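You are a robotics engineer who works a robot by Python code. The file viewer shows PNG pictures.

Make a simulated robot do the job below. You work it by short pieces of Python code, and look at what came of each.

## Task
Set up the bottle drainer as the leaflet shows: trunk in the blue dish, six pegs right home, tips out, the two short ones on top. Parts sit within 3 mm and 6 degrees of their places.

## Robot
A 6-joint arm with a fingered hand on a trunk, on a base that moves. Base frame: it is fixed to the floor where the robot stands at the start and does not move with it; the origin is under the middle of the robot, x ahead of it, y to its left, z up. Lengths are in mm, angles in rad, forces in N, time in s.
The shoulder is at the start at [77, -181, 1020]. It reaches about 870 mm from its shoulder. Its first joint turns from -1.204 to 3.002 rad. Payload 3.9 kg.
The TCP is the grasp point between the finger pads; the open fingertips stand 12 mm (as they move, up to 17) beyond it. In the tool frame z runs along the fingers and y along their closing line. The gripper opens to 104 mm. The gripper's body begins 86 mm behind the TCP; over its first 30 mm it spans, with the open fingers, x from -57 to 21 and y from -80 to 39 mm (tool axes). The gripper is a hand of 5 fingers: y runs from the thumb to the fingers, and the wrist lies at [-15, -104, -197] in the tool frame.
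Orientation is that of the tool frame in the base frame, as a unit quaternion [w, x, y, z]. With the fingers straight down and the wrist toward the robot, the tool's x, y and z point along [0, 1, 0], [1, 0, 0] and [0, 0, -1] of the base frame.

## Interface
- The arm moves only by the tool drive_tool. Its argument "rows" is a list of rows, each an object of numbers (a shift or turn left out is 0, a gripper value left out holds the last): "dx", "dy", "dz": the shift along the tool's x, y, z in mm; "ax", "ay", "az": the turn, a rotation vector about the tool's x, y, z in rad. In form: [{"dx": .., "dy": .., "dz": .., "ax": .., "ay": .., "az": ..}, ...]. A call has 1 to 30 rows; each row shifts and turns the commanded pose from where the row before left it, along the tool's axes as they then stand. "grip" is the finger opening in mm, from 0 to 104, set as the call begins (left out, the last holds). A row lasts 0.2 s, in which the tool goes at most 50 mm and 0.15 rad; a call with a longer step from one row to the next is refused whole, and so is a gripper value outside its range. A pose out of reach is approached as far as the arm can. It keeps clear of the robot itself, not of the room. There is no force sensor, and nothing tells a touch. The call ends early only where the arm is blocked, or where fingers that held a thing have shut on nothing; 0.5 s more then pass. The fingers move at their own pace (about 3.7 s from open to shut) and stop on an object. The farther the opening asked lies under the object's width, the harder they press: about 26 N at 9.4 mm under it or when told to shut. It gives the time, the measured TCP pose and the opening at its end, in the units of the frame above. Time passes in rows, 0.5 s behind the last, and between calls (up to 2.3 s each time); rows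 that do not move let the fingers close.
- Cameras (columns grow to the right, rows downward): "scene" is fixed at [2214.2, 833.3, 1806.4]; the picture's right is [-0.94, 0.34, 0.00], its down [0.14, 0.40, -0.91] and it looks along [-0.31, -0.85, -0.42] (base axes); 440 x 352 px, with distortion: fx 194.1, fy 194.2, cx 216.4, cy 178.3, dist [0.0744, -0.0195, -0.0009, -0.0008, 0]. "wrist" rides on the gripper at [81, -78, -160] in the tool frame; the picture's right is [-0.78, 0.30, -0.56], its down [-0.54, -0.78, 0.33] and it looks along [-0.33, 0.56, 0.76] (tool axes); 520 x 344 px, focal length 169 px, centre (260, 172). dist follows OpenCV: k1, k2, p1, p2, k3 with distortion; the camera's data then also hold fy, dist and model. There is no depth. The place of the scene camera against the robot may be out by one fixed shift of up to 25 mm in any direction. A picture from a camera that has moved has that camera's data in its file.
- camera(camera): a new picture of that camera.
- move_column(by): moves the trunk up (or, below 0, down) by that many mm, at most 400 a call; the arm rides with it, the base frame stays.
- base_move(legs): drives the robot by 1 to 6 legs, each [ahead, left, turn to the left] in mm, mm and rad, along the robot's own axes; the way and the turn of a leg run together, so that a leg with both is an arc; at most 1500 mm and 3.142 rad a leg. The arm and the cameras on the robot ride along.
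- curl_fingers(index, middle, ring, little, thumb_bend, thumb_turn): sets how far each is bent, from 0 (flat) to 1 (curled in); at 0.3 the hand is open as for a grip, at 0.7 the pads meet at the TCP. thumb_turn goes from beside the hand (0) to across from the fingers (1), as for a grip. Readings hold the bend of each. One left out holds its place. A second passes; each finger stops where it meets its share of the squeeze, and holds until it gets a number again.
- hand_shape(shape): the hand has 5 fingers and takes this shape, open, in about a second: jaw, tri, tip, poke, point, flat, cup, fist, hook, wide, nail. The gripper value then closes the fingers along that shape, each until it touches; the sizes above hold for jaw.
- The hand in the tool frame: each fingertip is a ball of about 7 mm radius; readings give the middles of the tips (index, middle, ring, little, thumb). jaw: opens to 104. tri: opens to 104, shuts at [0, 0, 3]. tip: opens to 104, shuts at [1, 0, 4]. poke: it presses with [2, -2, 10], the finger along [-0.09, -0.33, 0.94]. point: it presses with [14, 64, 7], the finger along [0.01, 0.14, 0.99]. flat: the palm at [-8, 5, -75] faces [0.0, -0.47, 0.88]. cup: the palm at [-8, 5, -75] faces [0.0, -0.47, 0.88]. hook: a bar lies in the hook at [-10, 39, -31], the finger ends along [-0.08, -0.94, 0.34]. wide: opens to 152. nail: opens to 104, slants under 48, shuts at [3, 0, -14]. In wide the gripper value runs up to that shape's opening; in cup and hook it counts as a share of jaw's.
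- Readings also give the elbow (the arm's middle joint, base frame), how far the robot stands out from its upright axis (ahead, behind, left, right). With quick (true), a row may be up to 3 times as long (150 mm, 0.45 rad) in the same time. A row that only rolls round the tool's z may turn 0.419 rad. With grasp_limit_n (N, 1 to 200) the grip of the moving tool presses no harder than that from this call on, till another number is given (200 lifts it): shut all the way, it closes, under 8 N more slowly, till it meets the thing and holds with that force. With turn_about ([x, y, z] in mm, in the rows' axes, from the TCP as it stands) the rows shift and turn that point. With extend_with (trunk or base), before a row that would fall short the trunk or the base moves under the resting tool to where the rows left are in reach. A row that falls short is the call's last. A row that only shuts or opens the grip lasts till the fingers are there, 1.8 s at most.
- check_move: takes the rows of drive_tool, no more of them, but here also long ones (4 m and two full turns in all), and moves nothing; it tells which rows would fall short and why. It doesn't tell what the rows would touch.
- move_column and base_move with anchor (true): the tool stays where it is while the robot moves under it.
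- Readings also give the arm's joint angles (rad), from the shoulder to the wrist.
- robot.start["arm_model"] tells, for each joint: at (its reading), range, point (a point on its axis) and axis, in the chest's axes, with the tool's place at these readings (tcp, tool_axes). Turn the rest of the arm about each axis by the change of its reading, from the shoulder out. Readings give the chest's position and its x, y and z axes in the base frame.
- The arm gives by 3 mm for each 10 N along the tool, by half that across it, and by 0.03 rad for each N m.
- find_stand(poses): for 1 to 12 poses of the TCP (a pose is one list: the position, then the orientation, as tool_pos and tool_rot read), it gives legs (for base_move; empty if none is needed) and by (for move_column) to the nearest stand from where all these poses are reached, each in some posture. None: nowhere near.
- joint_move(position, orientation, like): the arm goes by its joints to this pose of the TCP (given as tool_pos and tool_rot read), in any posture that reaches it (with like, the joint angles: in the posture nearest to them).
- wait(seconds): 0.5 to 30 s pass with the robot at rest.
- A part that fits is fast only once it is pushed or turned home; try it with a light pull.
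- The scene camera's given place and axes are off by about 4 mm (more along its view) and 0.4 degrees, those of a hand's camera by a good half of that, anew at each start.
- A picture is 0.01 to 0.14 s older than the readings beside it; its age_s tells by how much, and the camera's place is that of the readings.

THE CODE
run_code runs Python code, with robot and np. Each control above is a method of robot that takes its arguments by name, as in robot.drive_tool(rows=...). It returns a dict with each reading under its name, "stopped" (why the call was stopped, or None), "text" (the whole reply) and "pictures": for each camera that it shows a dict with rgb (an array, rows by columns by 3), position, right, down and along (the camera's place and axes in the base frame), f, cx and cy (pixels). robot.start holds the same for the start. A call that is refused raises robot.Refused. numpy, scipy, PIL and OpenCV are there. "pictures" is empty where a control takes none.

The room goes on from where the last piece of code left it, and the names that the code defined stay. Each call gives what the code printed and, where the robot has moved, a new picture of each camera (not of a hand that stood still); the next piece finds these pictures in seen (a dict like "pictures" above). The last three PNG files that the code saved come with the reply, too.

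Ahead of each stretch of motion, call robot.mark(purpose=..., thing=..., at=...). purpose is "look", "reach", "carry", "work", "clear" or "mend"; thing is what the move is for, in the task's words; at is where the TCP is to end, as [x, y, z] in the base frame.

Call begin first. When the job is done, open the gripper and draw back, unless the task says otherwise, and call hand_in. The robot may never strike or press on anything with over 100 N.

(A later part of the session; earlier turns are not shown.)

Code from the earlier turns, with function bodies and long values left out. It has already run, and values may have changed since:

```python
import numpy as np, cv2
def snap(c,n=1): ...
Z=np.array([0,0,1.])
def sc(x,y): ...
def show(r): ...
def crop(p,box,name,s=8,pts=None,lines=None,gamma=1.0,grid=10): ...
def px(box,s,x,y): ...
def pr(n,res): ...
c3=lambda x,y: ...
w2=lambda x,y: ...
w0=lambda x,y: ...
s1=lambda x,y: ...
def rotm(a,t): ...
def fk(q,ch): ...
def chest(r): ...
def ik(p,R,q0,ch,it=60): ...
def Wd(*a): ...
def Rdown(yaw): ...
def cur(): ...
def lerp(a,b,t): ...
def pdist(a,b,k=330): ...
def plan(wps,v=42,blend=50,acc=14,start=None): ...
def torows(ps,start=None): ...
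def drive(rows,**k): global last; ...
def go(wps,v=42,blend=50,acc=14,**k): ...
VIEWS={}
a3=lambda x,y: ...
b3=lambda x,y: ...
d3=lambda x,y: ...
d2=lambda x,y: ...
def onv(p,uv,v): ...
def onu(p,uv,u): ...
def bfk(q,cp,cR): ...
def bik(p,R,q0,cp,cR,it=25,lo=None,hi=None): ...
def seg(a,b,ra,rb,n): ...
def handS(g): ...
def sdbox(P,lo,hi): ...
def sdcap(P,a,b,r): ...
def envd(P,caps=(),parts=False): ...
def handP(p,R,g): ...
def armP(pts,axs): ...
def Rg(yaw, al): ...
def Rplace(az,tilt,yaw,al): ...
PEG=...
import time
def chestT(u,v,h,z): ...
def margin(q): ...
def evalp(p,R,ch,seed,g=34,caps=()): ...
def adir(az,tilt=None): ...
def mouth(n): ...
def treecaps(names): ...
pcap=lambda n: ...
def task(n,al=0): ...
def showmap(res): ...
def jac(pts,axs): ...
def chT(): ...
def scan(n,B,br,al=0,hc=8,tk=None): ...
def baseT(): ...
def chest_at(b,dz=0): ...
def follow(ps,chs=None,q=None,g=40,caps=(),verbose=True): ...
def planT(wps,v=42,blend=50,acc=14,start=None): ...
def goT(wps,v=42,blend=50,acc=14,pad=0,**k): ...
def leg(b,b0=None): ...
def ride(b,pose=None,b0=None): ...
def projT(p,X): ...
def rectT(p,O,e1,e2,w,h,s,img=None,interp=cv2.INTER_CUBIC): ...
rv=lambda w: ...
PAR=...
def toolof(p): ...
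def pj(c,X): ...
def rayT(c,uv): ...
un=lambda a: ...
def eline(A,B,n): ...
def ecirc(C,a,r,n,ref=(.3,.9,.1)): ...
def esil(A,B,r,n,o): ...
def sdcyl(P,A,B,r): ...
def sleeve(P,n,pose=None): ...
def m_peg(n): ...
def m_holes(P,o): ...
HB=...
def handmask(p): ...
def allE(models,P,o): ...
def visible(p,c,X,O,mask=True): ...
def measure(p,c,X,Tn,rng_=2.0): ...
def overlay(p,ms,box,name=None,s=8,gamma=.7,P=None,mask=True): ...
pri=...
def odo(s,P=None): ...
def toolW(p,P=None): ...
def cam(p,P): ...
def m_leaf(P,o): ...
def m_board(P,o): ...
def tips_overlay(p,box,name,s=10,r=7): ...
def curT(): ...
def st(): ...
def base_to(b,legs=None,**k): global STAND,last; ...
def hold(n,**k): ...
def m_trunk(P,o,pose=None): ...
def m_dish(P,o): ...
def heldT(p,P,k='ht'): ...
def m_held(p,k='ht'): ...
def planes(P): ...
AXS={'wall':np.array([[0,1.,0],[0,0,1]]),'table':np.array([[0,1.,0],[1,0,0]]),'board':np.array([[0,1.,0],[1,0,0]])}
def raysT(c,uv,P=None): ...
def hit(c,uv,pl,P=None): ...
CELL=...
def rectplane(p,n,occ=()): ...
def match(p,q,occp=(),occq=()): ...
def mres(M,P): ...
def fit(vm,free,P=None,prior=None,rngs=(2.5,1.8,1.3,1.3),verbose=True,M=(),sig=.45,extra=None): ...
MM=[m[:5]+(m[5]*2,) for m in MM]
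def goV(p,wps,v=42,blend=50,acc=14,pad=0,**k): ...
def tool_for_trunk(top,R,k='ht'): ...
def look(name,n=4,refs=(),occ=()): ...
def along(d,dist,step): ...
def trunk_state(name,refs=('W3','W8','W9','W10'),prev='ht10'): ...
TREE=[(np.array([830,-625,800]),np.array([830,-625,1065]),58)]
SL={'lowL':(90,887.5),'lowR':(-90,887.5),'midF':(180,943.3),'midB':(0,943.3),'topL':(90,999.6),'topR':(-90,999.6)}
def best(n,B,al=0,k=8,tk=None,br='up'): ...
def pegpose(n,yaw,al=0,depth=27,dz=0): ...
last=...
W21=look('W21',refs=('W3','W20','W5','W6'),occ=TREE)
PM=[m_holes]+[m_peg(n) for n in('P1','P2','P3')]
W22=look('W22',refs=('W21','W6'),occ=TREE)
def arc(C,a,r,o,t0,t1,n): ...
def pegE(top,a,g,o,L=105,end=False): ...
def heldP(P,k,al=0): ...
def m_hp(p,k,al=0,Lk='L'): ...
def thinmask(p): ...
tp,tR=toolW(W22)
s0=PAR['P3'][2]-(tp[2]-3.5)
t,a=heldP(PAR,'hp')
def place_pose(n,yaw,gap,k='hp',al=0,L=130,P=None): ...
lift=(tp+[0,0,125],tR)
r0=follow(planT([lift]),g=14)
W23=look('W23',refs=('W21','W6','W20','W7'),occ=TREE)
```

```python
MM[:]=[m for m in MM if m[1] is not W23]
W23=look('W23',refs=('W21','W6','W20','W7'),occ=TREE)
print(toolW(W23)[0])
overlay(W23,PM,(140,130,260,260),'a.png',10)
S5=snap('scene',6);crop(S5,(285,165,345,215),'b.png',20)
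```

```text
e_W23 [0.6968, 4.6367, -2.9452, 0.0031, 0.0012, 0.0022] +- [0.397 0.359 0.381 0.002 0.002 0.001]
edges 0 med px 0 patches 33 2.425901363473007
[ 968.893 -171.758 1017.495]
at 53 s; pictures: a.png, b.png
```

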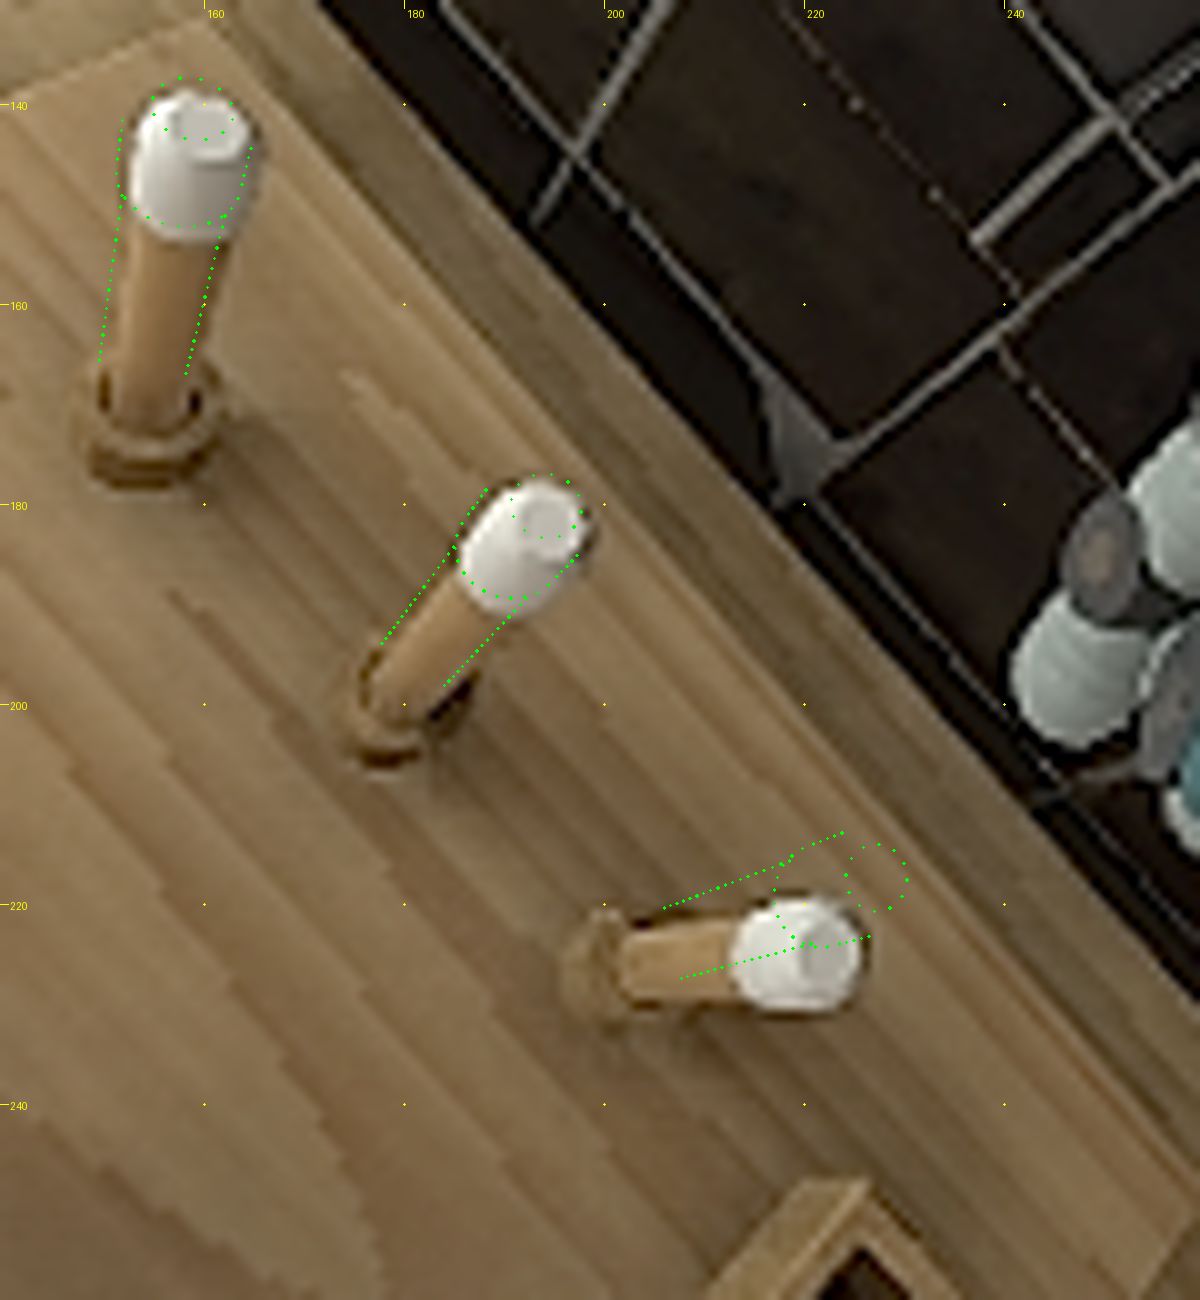

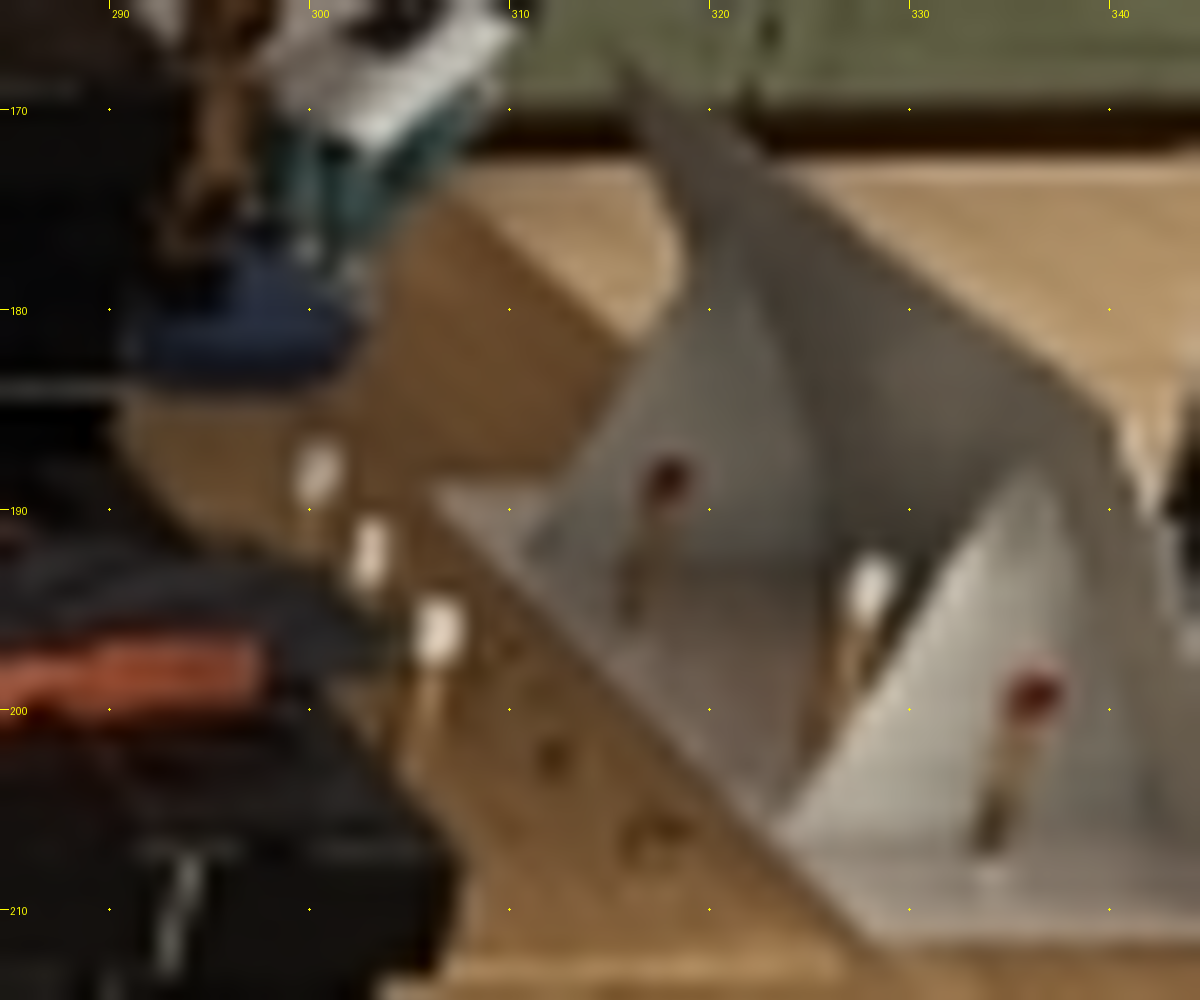

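```python
PAR['e_W23']*=0
fit([(W23,PM[:3])],['e_W23'])
pl=planes(PAR)
for p,q,n,a_,b_,S in W23['M']:
    A=hit(cam(p,PAR),a_,pl[n]);Bq=hit(cam(q,PAR),b_,pl[n]);print(p['name'],n,[((x@AXS[n].T).round().tolist(),((y-x)@AXS[n].T).round(1).tolist()) for x,y in zip(A,Bq)])
PAR['lean']=np.array([-.08,0]);pri['lean']=.1
def leanpeg(P): a=un([*P['lean'],1]);return np.array([970.4,-176.9,805])+a*123.3,a
m_lean=lambda P,o:pegE(*leanpeg(P),P['pg'],o)
fit([(W23,[m_lean])],['lean'],rngs=(4,3,2,1.3,1.3));print(leanpeg(PAR))
overlay(W23,PM[:3]+[m_lean],(140,130,260,260),'a.png',10)
```

```text
e_W23 [-1.3064, 1.5748, -0.1662, 0.0006, 0.0002, 0.0018] +- [0.381 0.32  0.667 0.002 0.002 0.002]
edges 180 med px 0.3957991317443455 patches 0 0
W21 table [([114.0, 970.0], [2.4, -1.0])]
W6 table [([-380.0, 924.0], [2.1, -0.3])]
W6 board [([-286.0, 870.0], [-1.6, -4.3]), ([-246.0, 870.0], [-3.5, -4.1]), ([-206.0, 904.0], [-4.3, -3.4]), ([-166.0, 904.0], [-3.8, -2.9]), ([-126.0, 904.0], [-4.1, -2.5]), ([-86.0, 904.0], [-3.9, -1.8]), ([-46.0, 904.0], [-3.6, -1.3])]
W20 table [([-426.0, 970.0], [-8.1, -0.8]), ([-426.0, 1014.0], [3.5, -0.6]), ([-380.0, 924.0], [2.5, -0.3]), ([-380.0, 970.0], [2.6, -0.5]), ([-380.0, 1014.0], [2.9, -0.4]), ([114.0, 924.0], [1.8, -0.7]), ([114.0, 970.0], [2.3, -1.0]), ([114.0, 1014.0], [2.6, -0.9])]
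W20 board [([-286.0, 870.0], [-0.4, -4.6]), ([-246.0, 870.0], [-3.1, -4.1]), ([-206.0, 904.0], [-4.6, -3.3]), ([-166.0, 904.0], [-4.2, -2.9]), ([-126.0, 904.0], [-3.8, -2.4]), ([-86.0, 904.0], [-4.8, -1.9]), ([-46.0, 904.0], [-4.1, -1.2]), ([-6.0, 904.0], [-3.9, -0.8])]
W7 board [([-286.0, 870.0], [-1.5, -4.7]), ([-246.0, 870.0], [-3.5, -4.0]), ([-206.0, 904.0], [-4.8, -3.6]), ([-166.0, 904.0], [-4.2, -3.0]), ([-126.0, 904.0], [-4.1, -2.4]), ([-86.0, 904.0], [-3.7, -1.8]), ([-46.0, 904.0], [-3.9, -1.3]), ([-6.0, 904.0], [-1.2, -0.8])]
lean [-0.1149, -0.0594] +- [0.002 0.002]
edges 68 med px 0.21497458873221184 patches 0 0
(array([ 956.346, -184.161,  927.281]), array([-0.114, -0.059,  0.992]))
at 53 s; pictures: a.png
```

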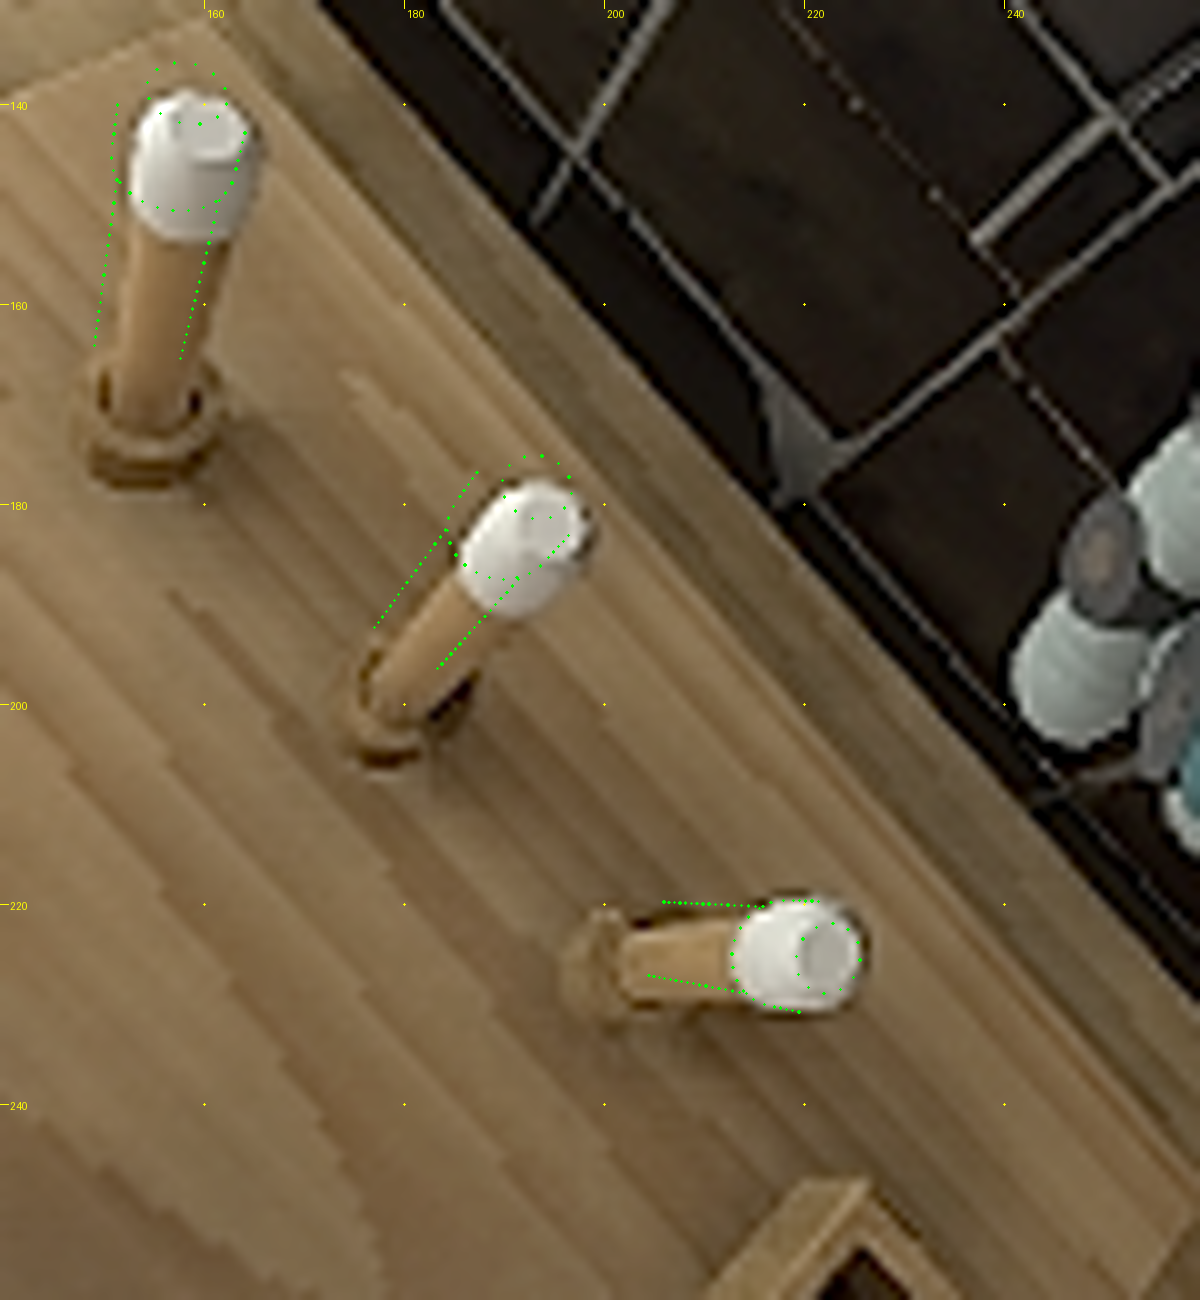

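```python
CELL_B=CELL.pop('board')
W23=look('W23',refs=('W21','W6','W20','W7','W5','W3'),occ=TREE)
PAR['bm']=np.array([-2.,-6.5,-.014]);pri['bm']=[5,5,.03]
HOLE={'P1':(970.1,-26.8),'P2':(970.3,-101.8),'P3':(970.5,-176.8),'h1':(849.9,-26.9),'h2':(850.1,-101.9),'h3':(850.3,-176.8)}
def hole(P,n): b=P['bm'];c=np.array([910,-102,0.]);return c+rotm(Z,b[2])@(np.r_[HOLE[n],0]-c)+[b[0],b[1],0]
for n in('P1','P2','P3'): PAR['l'+n]=np.zeros(2);pri['l'+n]=.05
PAR['lP3']=np.array([-.08,-.02])
def bpeg(P,n): a=un([*P['l'+n],1]);return hole(P,n)+Z*805+a*123.3,a
m_bp=lambda n:(lambda P,o:pegE(*bpeg(P,n),P['pg'],o))
def m_holes(P,o): return [ecirc(hole(P,h)+Z*815.5,Z,7.88,20) for h in('h1','h2','h3')],[]
PM=[m_holes]+[m_bp(n) for n in('P1','P2','P3')]
fit([(W23,PM)],['bm','lP1','lP2','lP3'],rngs=(3,2,1.3,1.3));print([bpeg(PAR,n) for n in('P1','P2','P3')])
overlay(W23,PM,(60,130,260,300),'a.png',7)
def handS(g):
    y=g/2+7.5;S=[]
    for x in (9,-9): S+=seg((x,y,3),(x,(y+28)/2+5,-32),7.5,10,4)+seg((x,(y+28)/2+5,-32),(x,28,-68),10,13,3)[1:]
    for x in (-27,-45): S+=seg((x,26,-70),(x,14,-33),12,11,3)+seg((x,14,-33),(x+5,-8,-45),11,10,3)[1:]+[np.r_[x+5,-6,-63,8]]
    S+=seg((0,-y,3),(0,-(y+45)/2-3,-42),8,13,4)+seg((0,-(y+45)/2-3,-42),(0,-42,-95),13,22,3)[1:]
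    for x in (-36,0): S+=seg((x,-48,-122),(x,16,-84),23,22,4)
    S+=seg((-15,-58,-136),(-15,-104,-197),36,44,4)
    S+=[np.r_[83,-81,-164,20],np.r_[50,-81,-164,18]]
    return np.array(S)
def armP(pts,axs):
    w5=pts[:,4]-61.7*axs[:,4];t=np.linspace(0,1,7)[None,:,None]
    P=np.concatenate([pts[:,3][:,None]*(1-t)+w5[:,None]*t,pts[:,1][:,None]*(1-t)+pts[:,2][:,None]*t],1);return P,np.r_[[48,48,38,38,38,44,48],[60]*7]
for n in('P1','P2','P3'): t,a=bpeg(PAR,n);PEG[n]=tuple(t-a*18)
for al in (45,):
    for n in ('P3','P2','P1','lowL','lowR','midF'): best(n,[(260,-300,h,1200) for h in range(-10,101,5)],al=al,k=6)
```

```text
e_W23 [-0.6956, -0.5133, 0.3632, -0.0011, 0.0005, 0.0005] +- [0.412 0.528 0.199 0.001 0.002 0.   ]
edges 0 med px 0 patches 21 0.3764627474277433
bm [-1.662, -6.7997, -0.014] +- [0.11  0.113 0.001]
lP1 [0.0021, -0.0008] +- [0.002 0.002]
lP2 [0.0022, -0.0005] +- [0.002 0.002]
lP3 [-0.0837, -0.0103] +- [0.002 0.002]
edges 266 med px 0.0958120243467975 patches 0 0
[(array([969.74 , -34.552, 928.3  ]), array([ 0.002, -0.001,  1.   ])), (array([ 968.902, -109.504,  928.3  ]), array([ 0.002, -0.   ,  1.   ])), (array([ 957.505, -185.702,  927.864]), array([-0.083, -0.01 ,  0.996]))]
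P3 (260, -300, 75, 1200) -15 1.61 [-0.95  2.19  0.    1.5   1.54 -1.36  1.65]
P3 (260, -300, 80, 1200) -15 1.39 [-0.8   1.95  0.    1.54  1.37 -1.51  1.65]
P3 (260, -300, 45, 1200) 75 1.23 [-0.92  2.34  0.    1.72 -0.27 -0.59  1.74]
P3 (260, -300, 80, 1200) -30 1.16 [-1.01  2.12  0.    1.29  1.78 -1.45  1.62]
P3 (260, -300, 70, 1200) -15 0.88 [-1.05  2.38  0.    1.44  1.68 -1.28  1.62]
P3 (260, -300, 50, 1200) 90 0.78 [-0.8   2.03  0.    1.62 -0.84 -0.32  1.87]
P2 (260, -300, 55, 1200) 75 1.29 [-0.92  2.26  0.    1.7  -0.1  -0.61  1.63]
P2 (260, -300, 85, 1200) -15 1.12 [-1.02  2.12  0.    1.3   1.65 -1.37  1.55]
P2 (260, -300, 55, 1200) 90 1.05 [-0.88  2.16  0.    1.55 -0.7  -0.37  1.94]
P2 (260, -300, 50, 1200) 75 1.01 [-0.98  2.44  0.    1.63 -0.13 -0.57  1.79]
P2 (260, -300, 85, 1200) 0 1.01 [-0.8   1.92  0.    1.54  1.22 -1.44  1.56]
P2 (260, -300, 80, 1200) 0 0.95 [-0.95  2.16  0.    1.5   1.39 -1.3   1.59]
P1 (260, -300, 60, 1200) 75 1.49 [-0.97  2.36  0.    1.61  0.03 -0.6   1.67]
P1 (260, -300, 60, 1200) 90 1.36 [-0.94  2.25  0.    1.48 -0.55 -0.38  1.96]
P1 (260, -300, 65, 1200) 90 1.35 [-0.85  2.03  0.    1.56 -0.41 -0.4   1.64]
P1 (260, -300, 90, 1200) 0 1.19 [-0.99  2.09  0.    1.33  1.49 -1.3   1.5 ]
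P1 (260, -300, 65, 1200) 75 1.11 [-0.9   2.17  0.    1.67  0.05 -0.65  1.52]
P1 (260, -300, 55, 1200) 90 1.05 [-1.01  2.44  0.    1.41 -0.65 -0.37  2.19]
lowL (260, -300, 15, 1200) 90 1.72 [-0.55  2.15  0.    2.22  0.55 -0.58 -0.14]
lowL (260, -300, 20, 1200) 105 1.65 [-0.3   1.87  0.    2.22  1.18 -0.74 -0.96]
lowL (260, -300, 20, 1200) 90 1.48 [-0.4   1.81  0.    2.29  0.69 -0.83 -0.47]
lowL (260, -300, 20, 1200) 60 1.29 [-0.74  2.18  0.    2.29  0.18 -1.16  0.57]
lowL (260, -300, 25, 1200) 135 1.28 [-0.3   2.07  0.    1.91  2.19 -0.88 -2.  ]
lowL (260, -300, 20, 1200) 75 1.28 [-0.57  1.95  0.    2.3   0.31 -0.94  0.08]
lowR (260, -300, 10, 1200) -15 2.16 [-0.49  2.09  0.    1.77  1.36 -0.62  1.  ]
lowR (260, -300, 5, 1200) 0 2.0 [-0.55  2.09  0.    1.8   1.03 -0.36  1.1 ]
lowR (260, -300, 5, 1200) -15 1.76 [-0.64  2.34  0.    1.72  1.51 -0.43  1.02]
lowR (260, -300, 15, 1200) -30 1.69 [-0.49  2.09  0.    1.67  1.61 -0.84  0.97]
lowR (260, -300, 10, 1200) -30 1.62 [-0.66  2.35  0.    1.6   1.85 -0.66  0.91]
lowR (260, -300, 20, 1200) -60 1.54 [-0.83  2.3   0.    1.17  2.28 -1.16  0.82]
midF (260, -300, 15, 1200) -105 1.89 [-0.3   2.34  0.    2.1   1.87 -1.31  2.59]
midF (260, -300, 10, 1200) -150 1.5 [-0.34  2.29  0.    1.78  2.49 -1.2   2.5 ]
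midF (260, -300, 15, 1200) -120 1.41 [-0.25  2.23  0.    2.    2.01 -1.34  2.59]
midF (260, -300, -10, 1200) 120 1.32 [-0.75  2.41  0.    1.58 -2.23 -1.08  2.16]
midF (260, -300, -10, 1200) 45 1.31 [-0.99  2.41  0.    2.1  -0.86 -1.52  1.77]
midF (260, -300, 15, 1200) -90 1.31 [-0.35  2.41  0.    2.2   1.68 -1.32  2.62]
at 53 s; pictures: a.png
```

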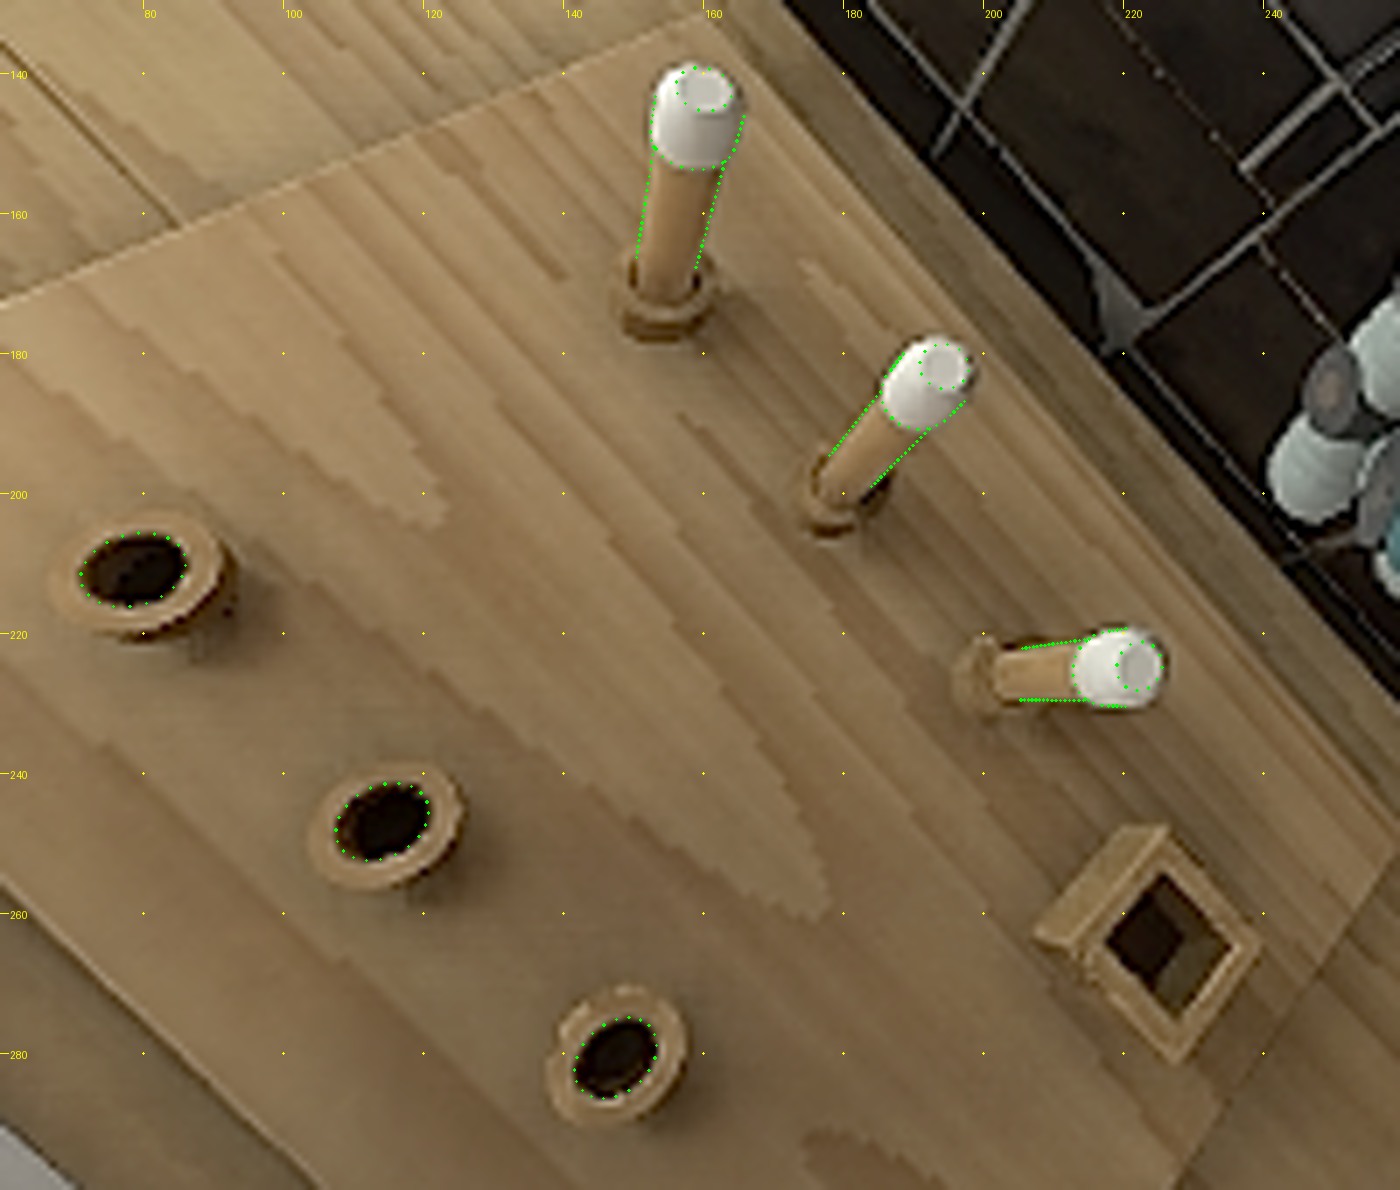

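```python
def align(R,a_tool,d):
    w=np.cross(R@a_tool,d);s=np.linalg.norm(w);return R if s<1e-9 else rv(w/s*np.arcsin(s))@R
def graspT(top,ax,yaw,al,depth=40,z0=-1.5):
    at=np.array([np.sin(np.radians(al)),0,np.cos(np.radians(al))]);R=align(Rg(yaw,al),at,-ax);return top-ax*depth-R@[0,0,z0],R
back=lambda g,d,up=0:(g[0]-g[1][:,2]*d+Z*up,g[1])
def bcap(n): t,a=bpeg(PAR,n);return (t-a*130,t-a*7,8)
for n in('P3','P2'):
    caps=[bcap(k) for k in('P1','P2','P3') if k!=n]+[pcap('W4'),pcap('R2')]
    for al in (45,52):
        for y in (45,55,65,75,85):
            g=graspT(*bpeg(PAR,n),y,al);print(n,al,y,end=' ');follow(planT([back(g,35,25),g]),g=34,caps=caps)
```

```text
P3 45 45 {'err': 0.0, 'marg': 0.123, 'sig': 0.323, 'arm': -20.417, 'hand': -7.09, 'dq': 0.117} q [-1.03  2.42  0.    1.82  0.4  -1.04  1.74]
P3 45 55 {'err': 0.0, 'marg': 0.149, 'sig': 0.323, 'arm': -20.71, 'hand': -9.187, 'dq': 0.131} q [-1.    2.3   0.    1.83  0.16 -0.98  1.66]
P3 45 65 {'err': 0.0, 'marg': 0.181, 'sig': 0.308, 'arm': -18.405, 'hand': -5.967, 'dq': 0.137} q [-0.97  2.17  0.    1.81 -0.07 -0.88  1.59]
P3 45 75 {'err': 0.0, 'marg': 0.222, 'sig': 0.229, 'arm': -11.177, 'hand': 2.439, 'dq': 0.158} q [-0.93  2.06  0.    1.77 -0.3  -0.73  1.55]
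P3 45 85 {'err': 0.0, 'marg': 0.27, 'sig': 0.132, 'arm': -4.898, 'hand': 4.192, 'dq': 0.268} q [-0.88  1.97  0.    1.69 -0.58 -0.54  1.6 ]
P3 52 45 {'err': 0.0, 'marg': 0.046, 'sig': 0.323, 'arm': -34.462, 'hand': -18.446, 'dq': 0.11} q [-1.09  2.5   0.    1.81  0.45 -1.14  1.73]
P3 52 55 {'err': 0.0, 'marg': 0.086, 'sig': 0.323, 'arm': -34.258, 'hand': -21.253, 'dq': 0.125} q [-1.07  2.37  0.    1.83  0.19 -1.11  1.67]
P3 52 65 {'err': 0.0, 'marg': 0.114, 'sig': 0.323, 'arm': -26.756, 'hand': -19.404, 'dq': 0.134} q [-1.04  2.24  0.    1.82 -0.06 -1.03  1.59]
P3 52 75 {'err': 0.0, 'marg': 0.151, 'sig': 0.275, 'arm': -19.696, 'hand': -14.825, 'dq': 0.139} q [-1.    2.12  0.    1.78 -0.31 -0.9   1.55]
P3 52 85 {'err': 0.0, 'marg': 0.199, 'sig': 0.176, 'arm': -11.167, 'hand': -6.509, 'dq': 0.18} q [-0.95  2.01  0.    1.72 -0.59 -0.72  1.57]
P2 45 45 {'err': 0.325, 'marg': 0.0, 'sig': 0.32, 'arm': 10.777, 'hand': 5.743, 'dq': 0.098} q [-1.09  2.57  0.    1.65  0.69 -0.81  1.7 ]
P2 45 55 {'err': 0.042, 'marg': 0.0, 'sig': 0.32, 'arm': 5.594, 'hand': 12.799, 'dq': 0.101} q [-1.06  2.57  0.    1.67  0.42 -0.76  1.71]
P2 45 65 {'err': 0.0, 'marg': 0.101, 'sig': 0.32, 'arm': 12.73, 'hand': 11.464, 'dq': 0.116} q [-1.04  2.47  0.    1.66  0.15 -0.69  1.71]
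P2 45 75 {'err': 0.0, 'marg': 0.133, 'sig': 0.292, 'arm': 24.204, 'hand': 10.646, 'dq': 0.133} q [-1.02  2.37  0.    1.62 -0.14 -0.58  1.76]
P2 45 85 {'err': 0.0, 'marg': 0.15, 'sig': 0.193, 'arm': 39.443, 'hand': 11.157, 'dq': 0.211} q [-1.    2.31  0.    1.53 -0.53 -0.44  1.96]
P2 52 45 {'err': 0.498, 'marg': 0.0, 'sig': 0.32, 'arm': 0.802, 'hand': 0.228, 'dq': 0.095} q [-1.13  2.57  0.    1.65  0.73 -0.92  1.68]
P2 52 55 {'err': 0.189, 'marg': 0.0, 'sig': 0.32, 'arm': -7.385, 'hand': -3.616, 'dq': 0.098} q [-1.1   2.57  0.    1.67  0.45 -0.89  1.68]
P2 52 65 {'err': 0.0, 'marg': 0.049, 'sig': 0.321, 'arm': -5.03, 'hand': -2.616, 'dq': 0.124} q [-1.08  2.51  0.    1.68  0.17 -0.83  1.68]
P2 52 75 {'err': 0.0, 'marg': 0.092, 'sig': 0.321, 'arm': 5.95, 'hand': 4.713, 'dq': 0.135} q [-1.06  2.41  0.    1.65 -0.11 -0.74  1.71]
P2 52 85 {'err': 0.0, 'marg': 0.112, 'sig': 0.278, 'arm': 22.428, 'hand': 7.66, 'dq': 0.146} q [-1.04  2.32  0.    1.59 -0.43 -0.62  1.81]
at 53 s; pictures: none, as the robot has not moved
```

```python
Y=np.arange(-180,180,10)
def ptask(top,ax,al,caps,off,depth=40,Ys=Y):
    G=[graspT(top,ax,y,al,depth) for y in Ys];return Ys,np.array([g[0] for g in G]),np.array([g[1] for g in G]),caps,off
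def stask(n,al,done,out=62):
    m,ax=sleeve(PAR,n);return Y,np.tile(m+ax*out,(len(Y),1)),np.array([Rplace(SL[n][0],40,y,al) for y in Y]),treecaps(done),ax*60
t0=time.time()
for z in (1200,1120):
    B=[(260,-300,h,z) for h in range(-10,106,5)]
    for n,oth in (('P1',['P2','P3']),('P2',['P3']),('P3',[])):
        best(n,B,k=3,tk=ptask(*bpeg(PAR,n),50,[bcap(k) for k in oth]+[pcap('W4')],Z*60))
    for n,d in(('lowL',[]),('lowR',[]),('midF',['lowL','lowR']),('midB',['lowL','lowR'])): best(n,B,k=4,tk=stask(n,50,d))
print(time.time()-t0)
```

```text
P1 (260, -300, 65, 1200) 90 1.61 [-0.93  2.07  0.    1.56 -0.45 -0.53  1.69]
P1 (260, -300, 60, 1200) 90 1.23 [-1.    2.28  0.    1.5  -0.49 -0.52  1.88]
P1 (260, -300, 60, 1200) 110 1.15 [-0.99  2.27  0.    1.29 -1.51 -0.46  2.69]
P2 (260, -300, 55, 1200) 90 1.52 [-0.95  2.18  0.    1.57 -0.64 -0.52  1.86]
P2 (260, -300, 55, 1200) 80 1.32 [-0.97  2.25  0.    1.66 -0.27 -0.66  1.69]
P2 (260, -300, 90, 1200) -10 1.27 [-0.97  1.96  0.    1.34  1.48 -1.44  1.52]
P3 (260, -300, 45, 1200) 100 1.41 [-0.98  2.28  0.    1.5  -1.17 -0.57  2.2 ]
P3 (260, -300, 50, 1200) 90 1.32 [-0.92  2.07  0.    1.65 -0.77 -0.61  1.75]
P3 (260, -300, 45, 1200) 90 1.27 [-1.    2.29  0.    1.61 -0.77 -0.65  1.91]
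lowL (260, -300, 15, 1200) 80 1.97 [-0.69  2.08  0.    2.19  0.12 -0.74  0.18]
lowL (260, -300, 15, 1200) 90 1.79 [-0.6   2.    0.    2.19  0.36 -0.59 -0.18]
lowL (260, -300, 15, 1200) 100 1.74 [-0.52  2.01  0.    2.18  0.74 -0.48 -0.6 ]
lowL (260, -300, 15, 1200) 70 1.61 [-0.78  2.2   0.    2.2   0.02 -0.94  0.48]
lowR (260, -300, 35, 1200) -80 0.05 [-1.06  2.07  0.    0.79  2.41 -1.53  0.78]
lowR (260, -300, 105, 1200) -110 -9.0 [0. 0. 0. 0. 0. 0. 0.]
lowR (260, -300, 105, 1200) -100 -9.0 [0. 0. 0. 0. 0. 0. 0.]
lowR (260, -300, 105, 1200) -90 -9.0 [0. 0. 0. 0. 0. 0. 0.]
midF (260, -300, 15, 1200) -130 1.78 [-0.39  2.29  0.    1.8   2.27 -1.27  2.41]
midF (260, -300, 15, 1200) -120 1.66 [-0.42  2.37  0.    1.86  2.18 -1.25  2.41]
midF (260, -300, 20, 1200) -90 1.52 [-0.35  2.23  0.    2.13  1.65 -1.48  2.55]
midF (260, -300, 10, 1200) -150 1.48 [-0.52  2.39  0.    1.61  2.68 -1.21  2.27]
midB (260, -300, 35, 1200) 0 2.36 [-0.61  2.15  0.    1.57  1.5  -1.25  0.38]
midB (260, -300, 35, 1200) 10 2.29 [-0.43  1.98  0.    1.65  1.37 -1.26  0.25]
midB (260, -300, 30, 1200) 20 2.22 [-0.48  2.12  0.    1.66  1.52 -1.02  0.12]
midB (260, -300, 40, 1200) -10 2.18 [-0.61  2.04  0.    1.51  1.44 -1.43  0.46]
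P1 (260, -300, 55, 1120) 90 1.87 [-0.69  2.29  0.    1.68 -0.3  -0.45  1.6 ]
P1 (260, -300, 60, 1120) 90 1.28 [-0.59  2.05  0.    1.76 -0.14 -0.49  1.25]
P1 (260, -300, 90, 1120) -10 1.28 [-0.78  2.07  0.    1.25  1.57 -1.56  1.37]
P2 (260, -300, 80, 1120) -20 1.77 [-0.86  2.24  0.    1.26  1.75 -1.55  1.43]
P2 (260, -300, 85, 1120) -30 1.74 [-0.9   2.14  0.    1.09  1.85 -1.64  1.41]
P2 (260, -300, 80, 1120) -10 1.52 [-0.72  2.15  0.    1.46  1.51 -1.55  1.46]
P3 (260, -300, 75, 1120) -40 1.78 [-0.86  2.23  0.    1.22  1.89 -1.65  1.6 ]
P3 (260, -300, 75, 1120) -30 1.75 [-0.74  2.17  0.    1.41  1.68 -1.63  1.64]
P3 (260, -300, 70, 1120) -20 1.69 [-0.77  2.31  0.    1.52  1.62 -1.52  1.63]
lowL (260, -300, 10, 1120) 90 1.35 [-0.28  2.15  0.    2.31  0.69 -0.58 -0.35]
lowL (260, -300, 15, 1120) 100 1.28 [-0.01  1.79  0.    2.32  1.17 -0.86 -1.01]
lowL (260, -300, 10, 1120) 80 1.13 [-0.36  2.18  0.    2.33  0.4  -0.72  0.  ]
lowL (260, -300, 15, 1120) 90 0.93 [-0.08  1.74  0.    2.38  0.84 -0.92 -0.72]
lowR (260, -300, 30, 1120) -80 0.89 [-0.65  2.1   0.    0.95  2.21 -1.68  0.86]
lowR (260, -300, 35, 1120) -80 0.82 [-0.33  1.86  0.    1.03  1.9  -1.82  0.95]
lowR (260, -300, 25, 1120) -80 0.57 [-0.84  2.27  0.    0.85  2.4  -1.65  0.78]
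lowR (260, -300, 0, 1120) 60 -0.78 [ 0.16  1.45  0.    1.78  2.32 -0.43 -1.31]
midF (260, -300, 15, 1120) -130 2.05 [-0.05  2.24  0.    1.83  2.27 -1.52  2.44]
midF (260, -300, 15, 1120) -120 1.98 [-0.09  2.33  0.    1.89  2.2  -1.48  2.4 ]
midF (260, -300, 10, 1120) -150 1.93 [-0.18  2.33  0.    1.67  2.61 -1.42  2.38]
midF (260, -300, 10, 1120) -160 1.63 [-0.12  2.22  0.    1.65  2.65 -1.43  2.47]
midB (260, -300, 35, 1120) 0 2.48 [-0.21  2.04  0.    1.64  1.42 -1.51  0.26]
midB (260, -300, 30, 1120) 20 2.36 [-0.12  2.05  0.    1.71  1.52 -1.28  0.  ]
midB (260, -300, 35, 1120) -10 1.99 [-0.39  2.17  0.    1.56  1.52 -1.51  0.37]
midB (260, -300, 40, 1120) -10 1.85 [-0.15  1.87  0.    1.59  1.26 -1.76  0.32]
1.1968607902526855
at 53 s; pictures: none, as the robot has not moved
```

```python
ys=np.arange(-100,41,10);print('     ',ys)
for al in(35,40,45,50,60):
    m,ax=sleeve(PAR,'lowR');P_,r_=handP(np.tile(m+ax*74,(len(ys),1)),np.array([Rplace(-90,40,y,al) for y in ys]),30)
    print(al,(envd(P_,treecaps([]))-r_).min(1).round())
for al in(45,55): best('lowR',[(260,v,h,1200) for h in range(-10,60,5) for v in(-300,-380,-460)],k=6,tk=stask('lowR',al,[],74))
n='P2';caps=[bcap(k) for k in('P1','P3')]+[pcap('W4'),pcap('R2')]
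for h in(53,56,58):
  for al in(50,55):
    for y in (80,90,100):
        b=np.r_[baseT()[:2],h];g=graspT(*bpeg(PAR,n),y,al,30);print(h,al,y,end=' ');follow(planT([back(g,25,30),g],start=ride(b)),chest_at(b),g=34,caps=caps)
```

```text
[-100  -90  -80  -70  -60  -50  -40  -30  -20  -10    0   10   20   30   40]
35 [28. 23. 19. 15. 13. 14. 17. 22. 28. 34. 30. 24. 18. 15. 14.]
40 [29. 23. 19. 14. 11. 11. 14. 17. 22. 29. 25. 20. 14. 11. 10.]
45 [29. 24. 19. 13.  9.  8. 10. 12. 17. 24. 19. 14. 10.  6.  7.]
50 [30. 24. 19. 12.  7.  5.  5.  6. 11. 18. 13.  9.  4.  2.  4.]
60 [20. 25. 19. 11.  4.  0. -4. -5.  1.  6.  1. -2. -8. -6. -1.]
lowR (260, -380, 10, 1200) -10 2.84 [-0.55  2.19  0.    1.95  1.04 -0.57  1.41]
lowR (260, -380, 5, 1200) 0 2.19 [-0.63  2.26  0.    1.92  0.67 -0.39  1.64]
lowR (260, -380, 15, 1200) -20 2.19 [-0.47  2.1   0.    1.93  1.27 -0.77  1.3 ]
lowR (260, -460, 20, 1200) -30 2.02 [-0.53  2.3   0.    1.96  1.52 -0.79  1.49]
lowR (260, -300, 10, 1200) -20 2.02 [-0.57  2.19  0.    1.74  1.47 -0.61  1.04]
lowR (260, -300, 10, 1200) -10 2.01 [-0.47  2.    0.    1.82  1.19 -0.61  1.03]
lowR (260, -300, 10, 1200) -10 2.39 [-0.53  2.08  0.    1.85  1.03 -0.69  1.17]
lowR (260, -380, 10, 1200) -10 2.16 [-0.6   2.31  0.    1.97  0.97 -0.67  1.49]
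lowR (260, -300, 5, 1200) -10 2.04 [-0.66  2.32  0.    1.8   1.07 -0.51  1.29]
lowR (260, -460, 35, 1200) -80 2.02 [-0.91  2.29  0.    1.17  2.46 -1.5   1.09]
lowR (260, -380, 15, 1200) -10 1.93 [-0.47  2.04  0.    2.02  0.94 -0.87  1.34]
lowR (260, -460, 15, 1200) -10 1.6 [-0.59  2.37  0.    2.08  0.96 -0.75  1.68]
53 50 80 {'err': 0.0, 'marg': 0.15, 'sig': 0.296, 'arm': 25.389, 'hand': 11.332, 'dq': 0.138} q [-1.    2.33  0.    1.64 -0.26 -0.63  1.72]
53 50 90 {'err': 0.0, 'marg': 0.17, 'sig': 0.197, 'arm': 40.136, 'hand': 13.721, 'dq': 0.212} q [-0.98  2.27  0.    1.55 -0.65 -0.49  1.92]
53 50 100 {'err': 0.0, 'marg': 0.185, 'sig': 0.097, 'arm': 48.468, 'hand': 15.231, 'dq': 0.293} q [-0.97  2.26  0.    1.43 -1.19 -0.42  2.36]
53 55 80 {'err': 0.0, 'marg': 0.116, 'sig': 0.32, 'arm': 13.744, 'hand': 7.723, 'dq': 0.134} q [-1.04  2.35  0.    1.66 -0.24 -0.75  1.68]
53 55 90 {'err': 0.0, 'marg': 0.138, 'sig': 0.248, 'arm': 29.98, 'hand': 10.844, 'dq': 0.156} q [-1.01  2.27  0.    1.58 -0.58 -0.62  1.81]
53 55 100 {'err': 0.0, 'marg': 0.156, 'sig': 0.154, 'arm': 40.663, 'hand': 14.138, 'dq': 0.22} q [-1.    2.24  0.    1.47 -1.02 -0.52  2.12]
56 50 80 {'err': 0.0, 'marg': 0.188, 'sig': 0.275, 'arm': 18.798, 'hand': 9.497, 'dq': 0.149} q [-0.96  2.21  0.    1.67 -0.25 -0.65  1.62]
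56 50 90 {'err': 0.0, 'marg': 0.218, 'sig': 0.176, 'arm': 31.335, 'hand': 12.408, 'dq': 0.234} q [-0.93  2.14  0.    1.58 -0.61 -0.49  1.79]
56 50 100 {'err': 0.0, 'marg': 0.243, 'sig': 0.073, 'arm': 39.315, 'hand': 15.231, 'dq': 0.56} q [-0.91  2.14  0.    1.46 -1.19 -0.38  2.27]
56 55 80 {'err': 0.0, 'marg': 0.15, 'sig': 0.305, 'arm': 9.116, 'hand': 7.871, 'dq': 0.129} q [-1.    2.24  0.    1.69 -0.24 -0.77  1.6 ]
56 55 90 {'err': 0.0, 'marg': 0.182, 'sig': 0.216, 'arm': 22.5, 'hand': 8.58, 'dq': 0.184} q [-0.97  2.15  0.    1.61 -0.57 -0.62  1.71]
56 55 100 {'err': 0.0, 'marg': 0.211, 'sig': 0.116, 'arm': 31.628, 'hand': 12.304, 'dq': 0.325} q [-0.94  2.12  0.    1.5  -1.03 -0.49  2.03]
58 50 80 {'err': 0.0, 'marg': 0.22, 'sig': 0.253, 'arm': 13.767, 'hand': 8.015, 'dq': 0.155} q [-0.93  2.13  0.    1.7  -0.24 -0.66  1.55]
58 50 90 {'err': 0.0, 'marg': 0.258, 'sig': 0.154, 'arm': 24.208, 'hand': 11.311, 'dq': 0.246} q [-0.89  2.05  0.    1.61 -0.58 -0.48  1.68]
58 50 100 {'err': 0.0, 'marg': 0.294, 'sig': 0.06, 'arm': 30.655, 'hand': 15.231, 'dq': 0.727} q [-0.86  2.04  0.    1.47 -1.19 -0.34  2.19]
58 55 80 {'err': 0.0, 'marg': 0.178, 'sig': 0.287, 'arm': 5.103, 'hand': 7.365, 'dq': 0.137} q [-0.97  2.16  0.    1.71 -0.25 -0.77  1.54]
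58 55 90 {'err': 0.0, 'marg': 0.218, 'sig': 0.188, 'arm': 16.607, 'hand': 6.878, 'dq': 0.2} q [-0.93  2.06  0.    1.64 -0.56 -0.61  1.63]
58 55 100 {'err': 0.0, 'marg': 0.258, 'sig': 0.086, 'arm': 23.801, 'hand': 12.045, 'dq': 0.431} q [-0.89  2.02  0.    1.52 -1.03 -0.46  1.95]
at 53 s; pictures: none, as the robot has not moved
```

```python
def who(pose,g,caps,k=4):
    H,r=handP(pose[0][None],pose[1][None],g);D=envd(H[0],caps,True);S=handS(g)
    print(sorted([(round(float((d-r).min())),n,S[(d-r).argmin(),:3].round().tolist()) for n,d in D.items()])[:k])
AL=50
g=graspT(*bpeg(PAR,'P2'),91,AL,30,-1);who(g,34,caps);pre=back(g,25,30);who(pre,34,caps)
r=follow(planT([pre]),g=34,caps=caps+[bcap('P2')])
if r['err']<.005 and r['hand']>10:
    robot.mark(purpose='mend',thing='first long peg',at=Wd(g[0]).tolist())
    goV(W23,[pre],grip=36);print(last['fingertips'])
    W24=look('W24',refs=('W21','W6','W20','W7','W23'),occ=TREE)
    fit([(W24,PM)],['e_W24'],M=W24['M']);print(toolW(W24)[0],pre[0])
    overlay(W24,PM,(0,0,520,344),'a.png',3)
    S5=snap('scene',4);crop(S5,(285,140,365,215),'b.png',14)
```

```text
[(22, 'c1', [0.0, -38.0, -42.0]), (30, 'c0', [-9.0, 29.0, -20.0]), (49, 'leaf', [-15.0, -104.0, -197.0]), (70, 'wall1', [-9.0, 24.0, 3.0])]
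[(39, 'leaf', [83.0, -81.0, -164.0]), (40, 'c1', [0.0, -24.0, 3.0]), (42, 'c0', [9.0, 24.0, 3.0]), (89, 'wall1', [-9.0, 24.0, 3.0])]
{'err': 0.0, 'marg': 0.352, 'sig': 0.182, 'arm': 41.408, 'hand': 13.949, 'dq': 0.143} q [-0.8   2.16  0.    1.72 -0.46 -0.46  1.59]
t 57.1 stop None uvz [ 952.8 -109.5  943.6] gap 35.6 q [-0.787, 2.161, 0.0, 1.73, -0.443, -0.459, 1.566] cz 1200.0
[[8.6, 25.2, 3.0], [-8.6, 25.4, 3.3], [-24.8, -7.0, -55.1], [-36.6, -8.4, -60.7], [0.7, -25.6, 3.6]]
e_W24 [0.4753, 0.6635, 1.0238, 0.0013, -0.0003, -0.0004] +- [0.482 0.634 0.545 0.002 0.002 0.002]
edges 0 med px 0 patches 8 0.3350190061898662
e_W24 [-0.0928, -0.7037, 0.8138, 0.0041, -0.0007, -0.0011] +- [0.152 0.063 0.091 0.001 0.001 0.001]
edges 249 med px 0.16718320621251476 patches 8 0.18992711816106872
[ 952.659 -110.208  944.386] [ 950.488 -109.818  943.766]
at 57 s; pictures: scene, wrist, a.png, b.png
```

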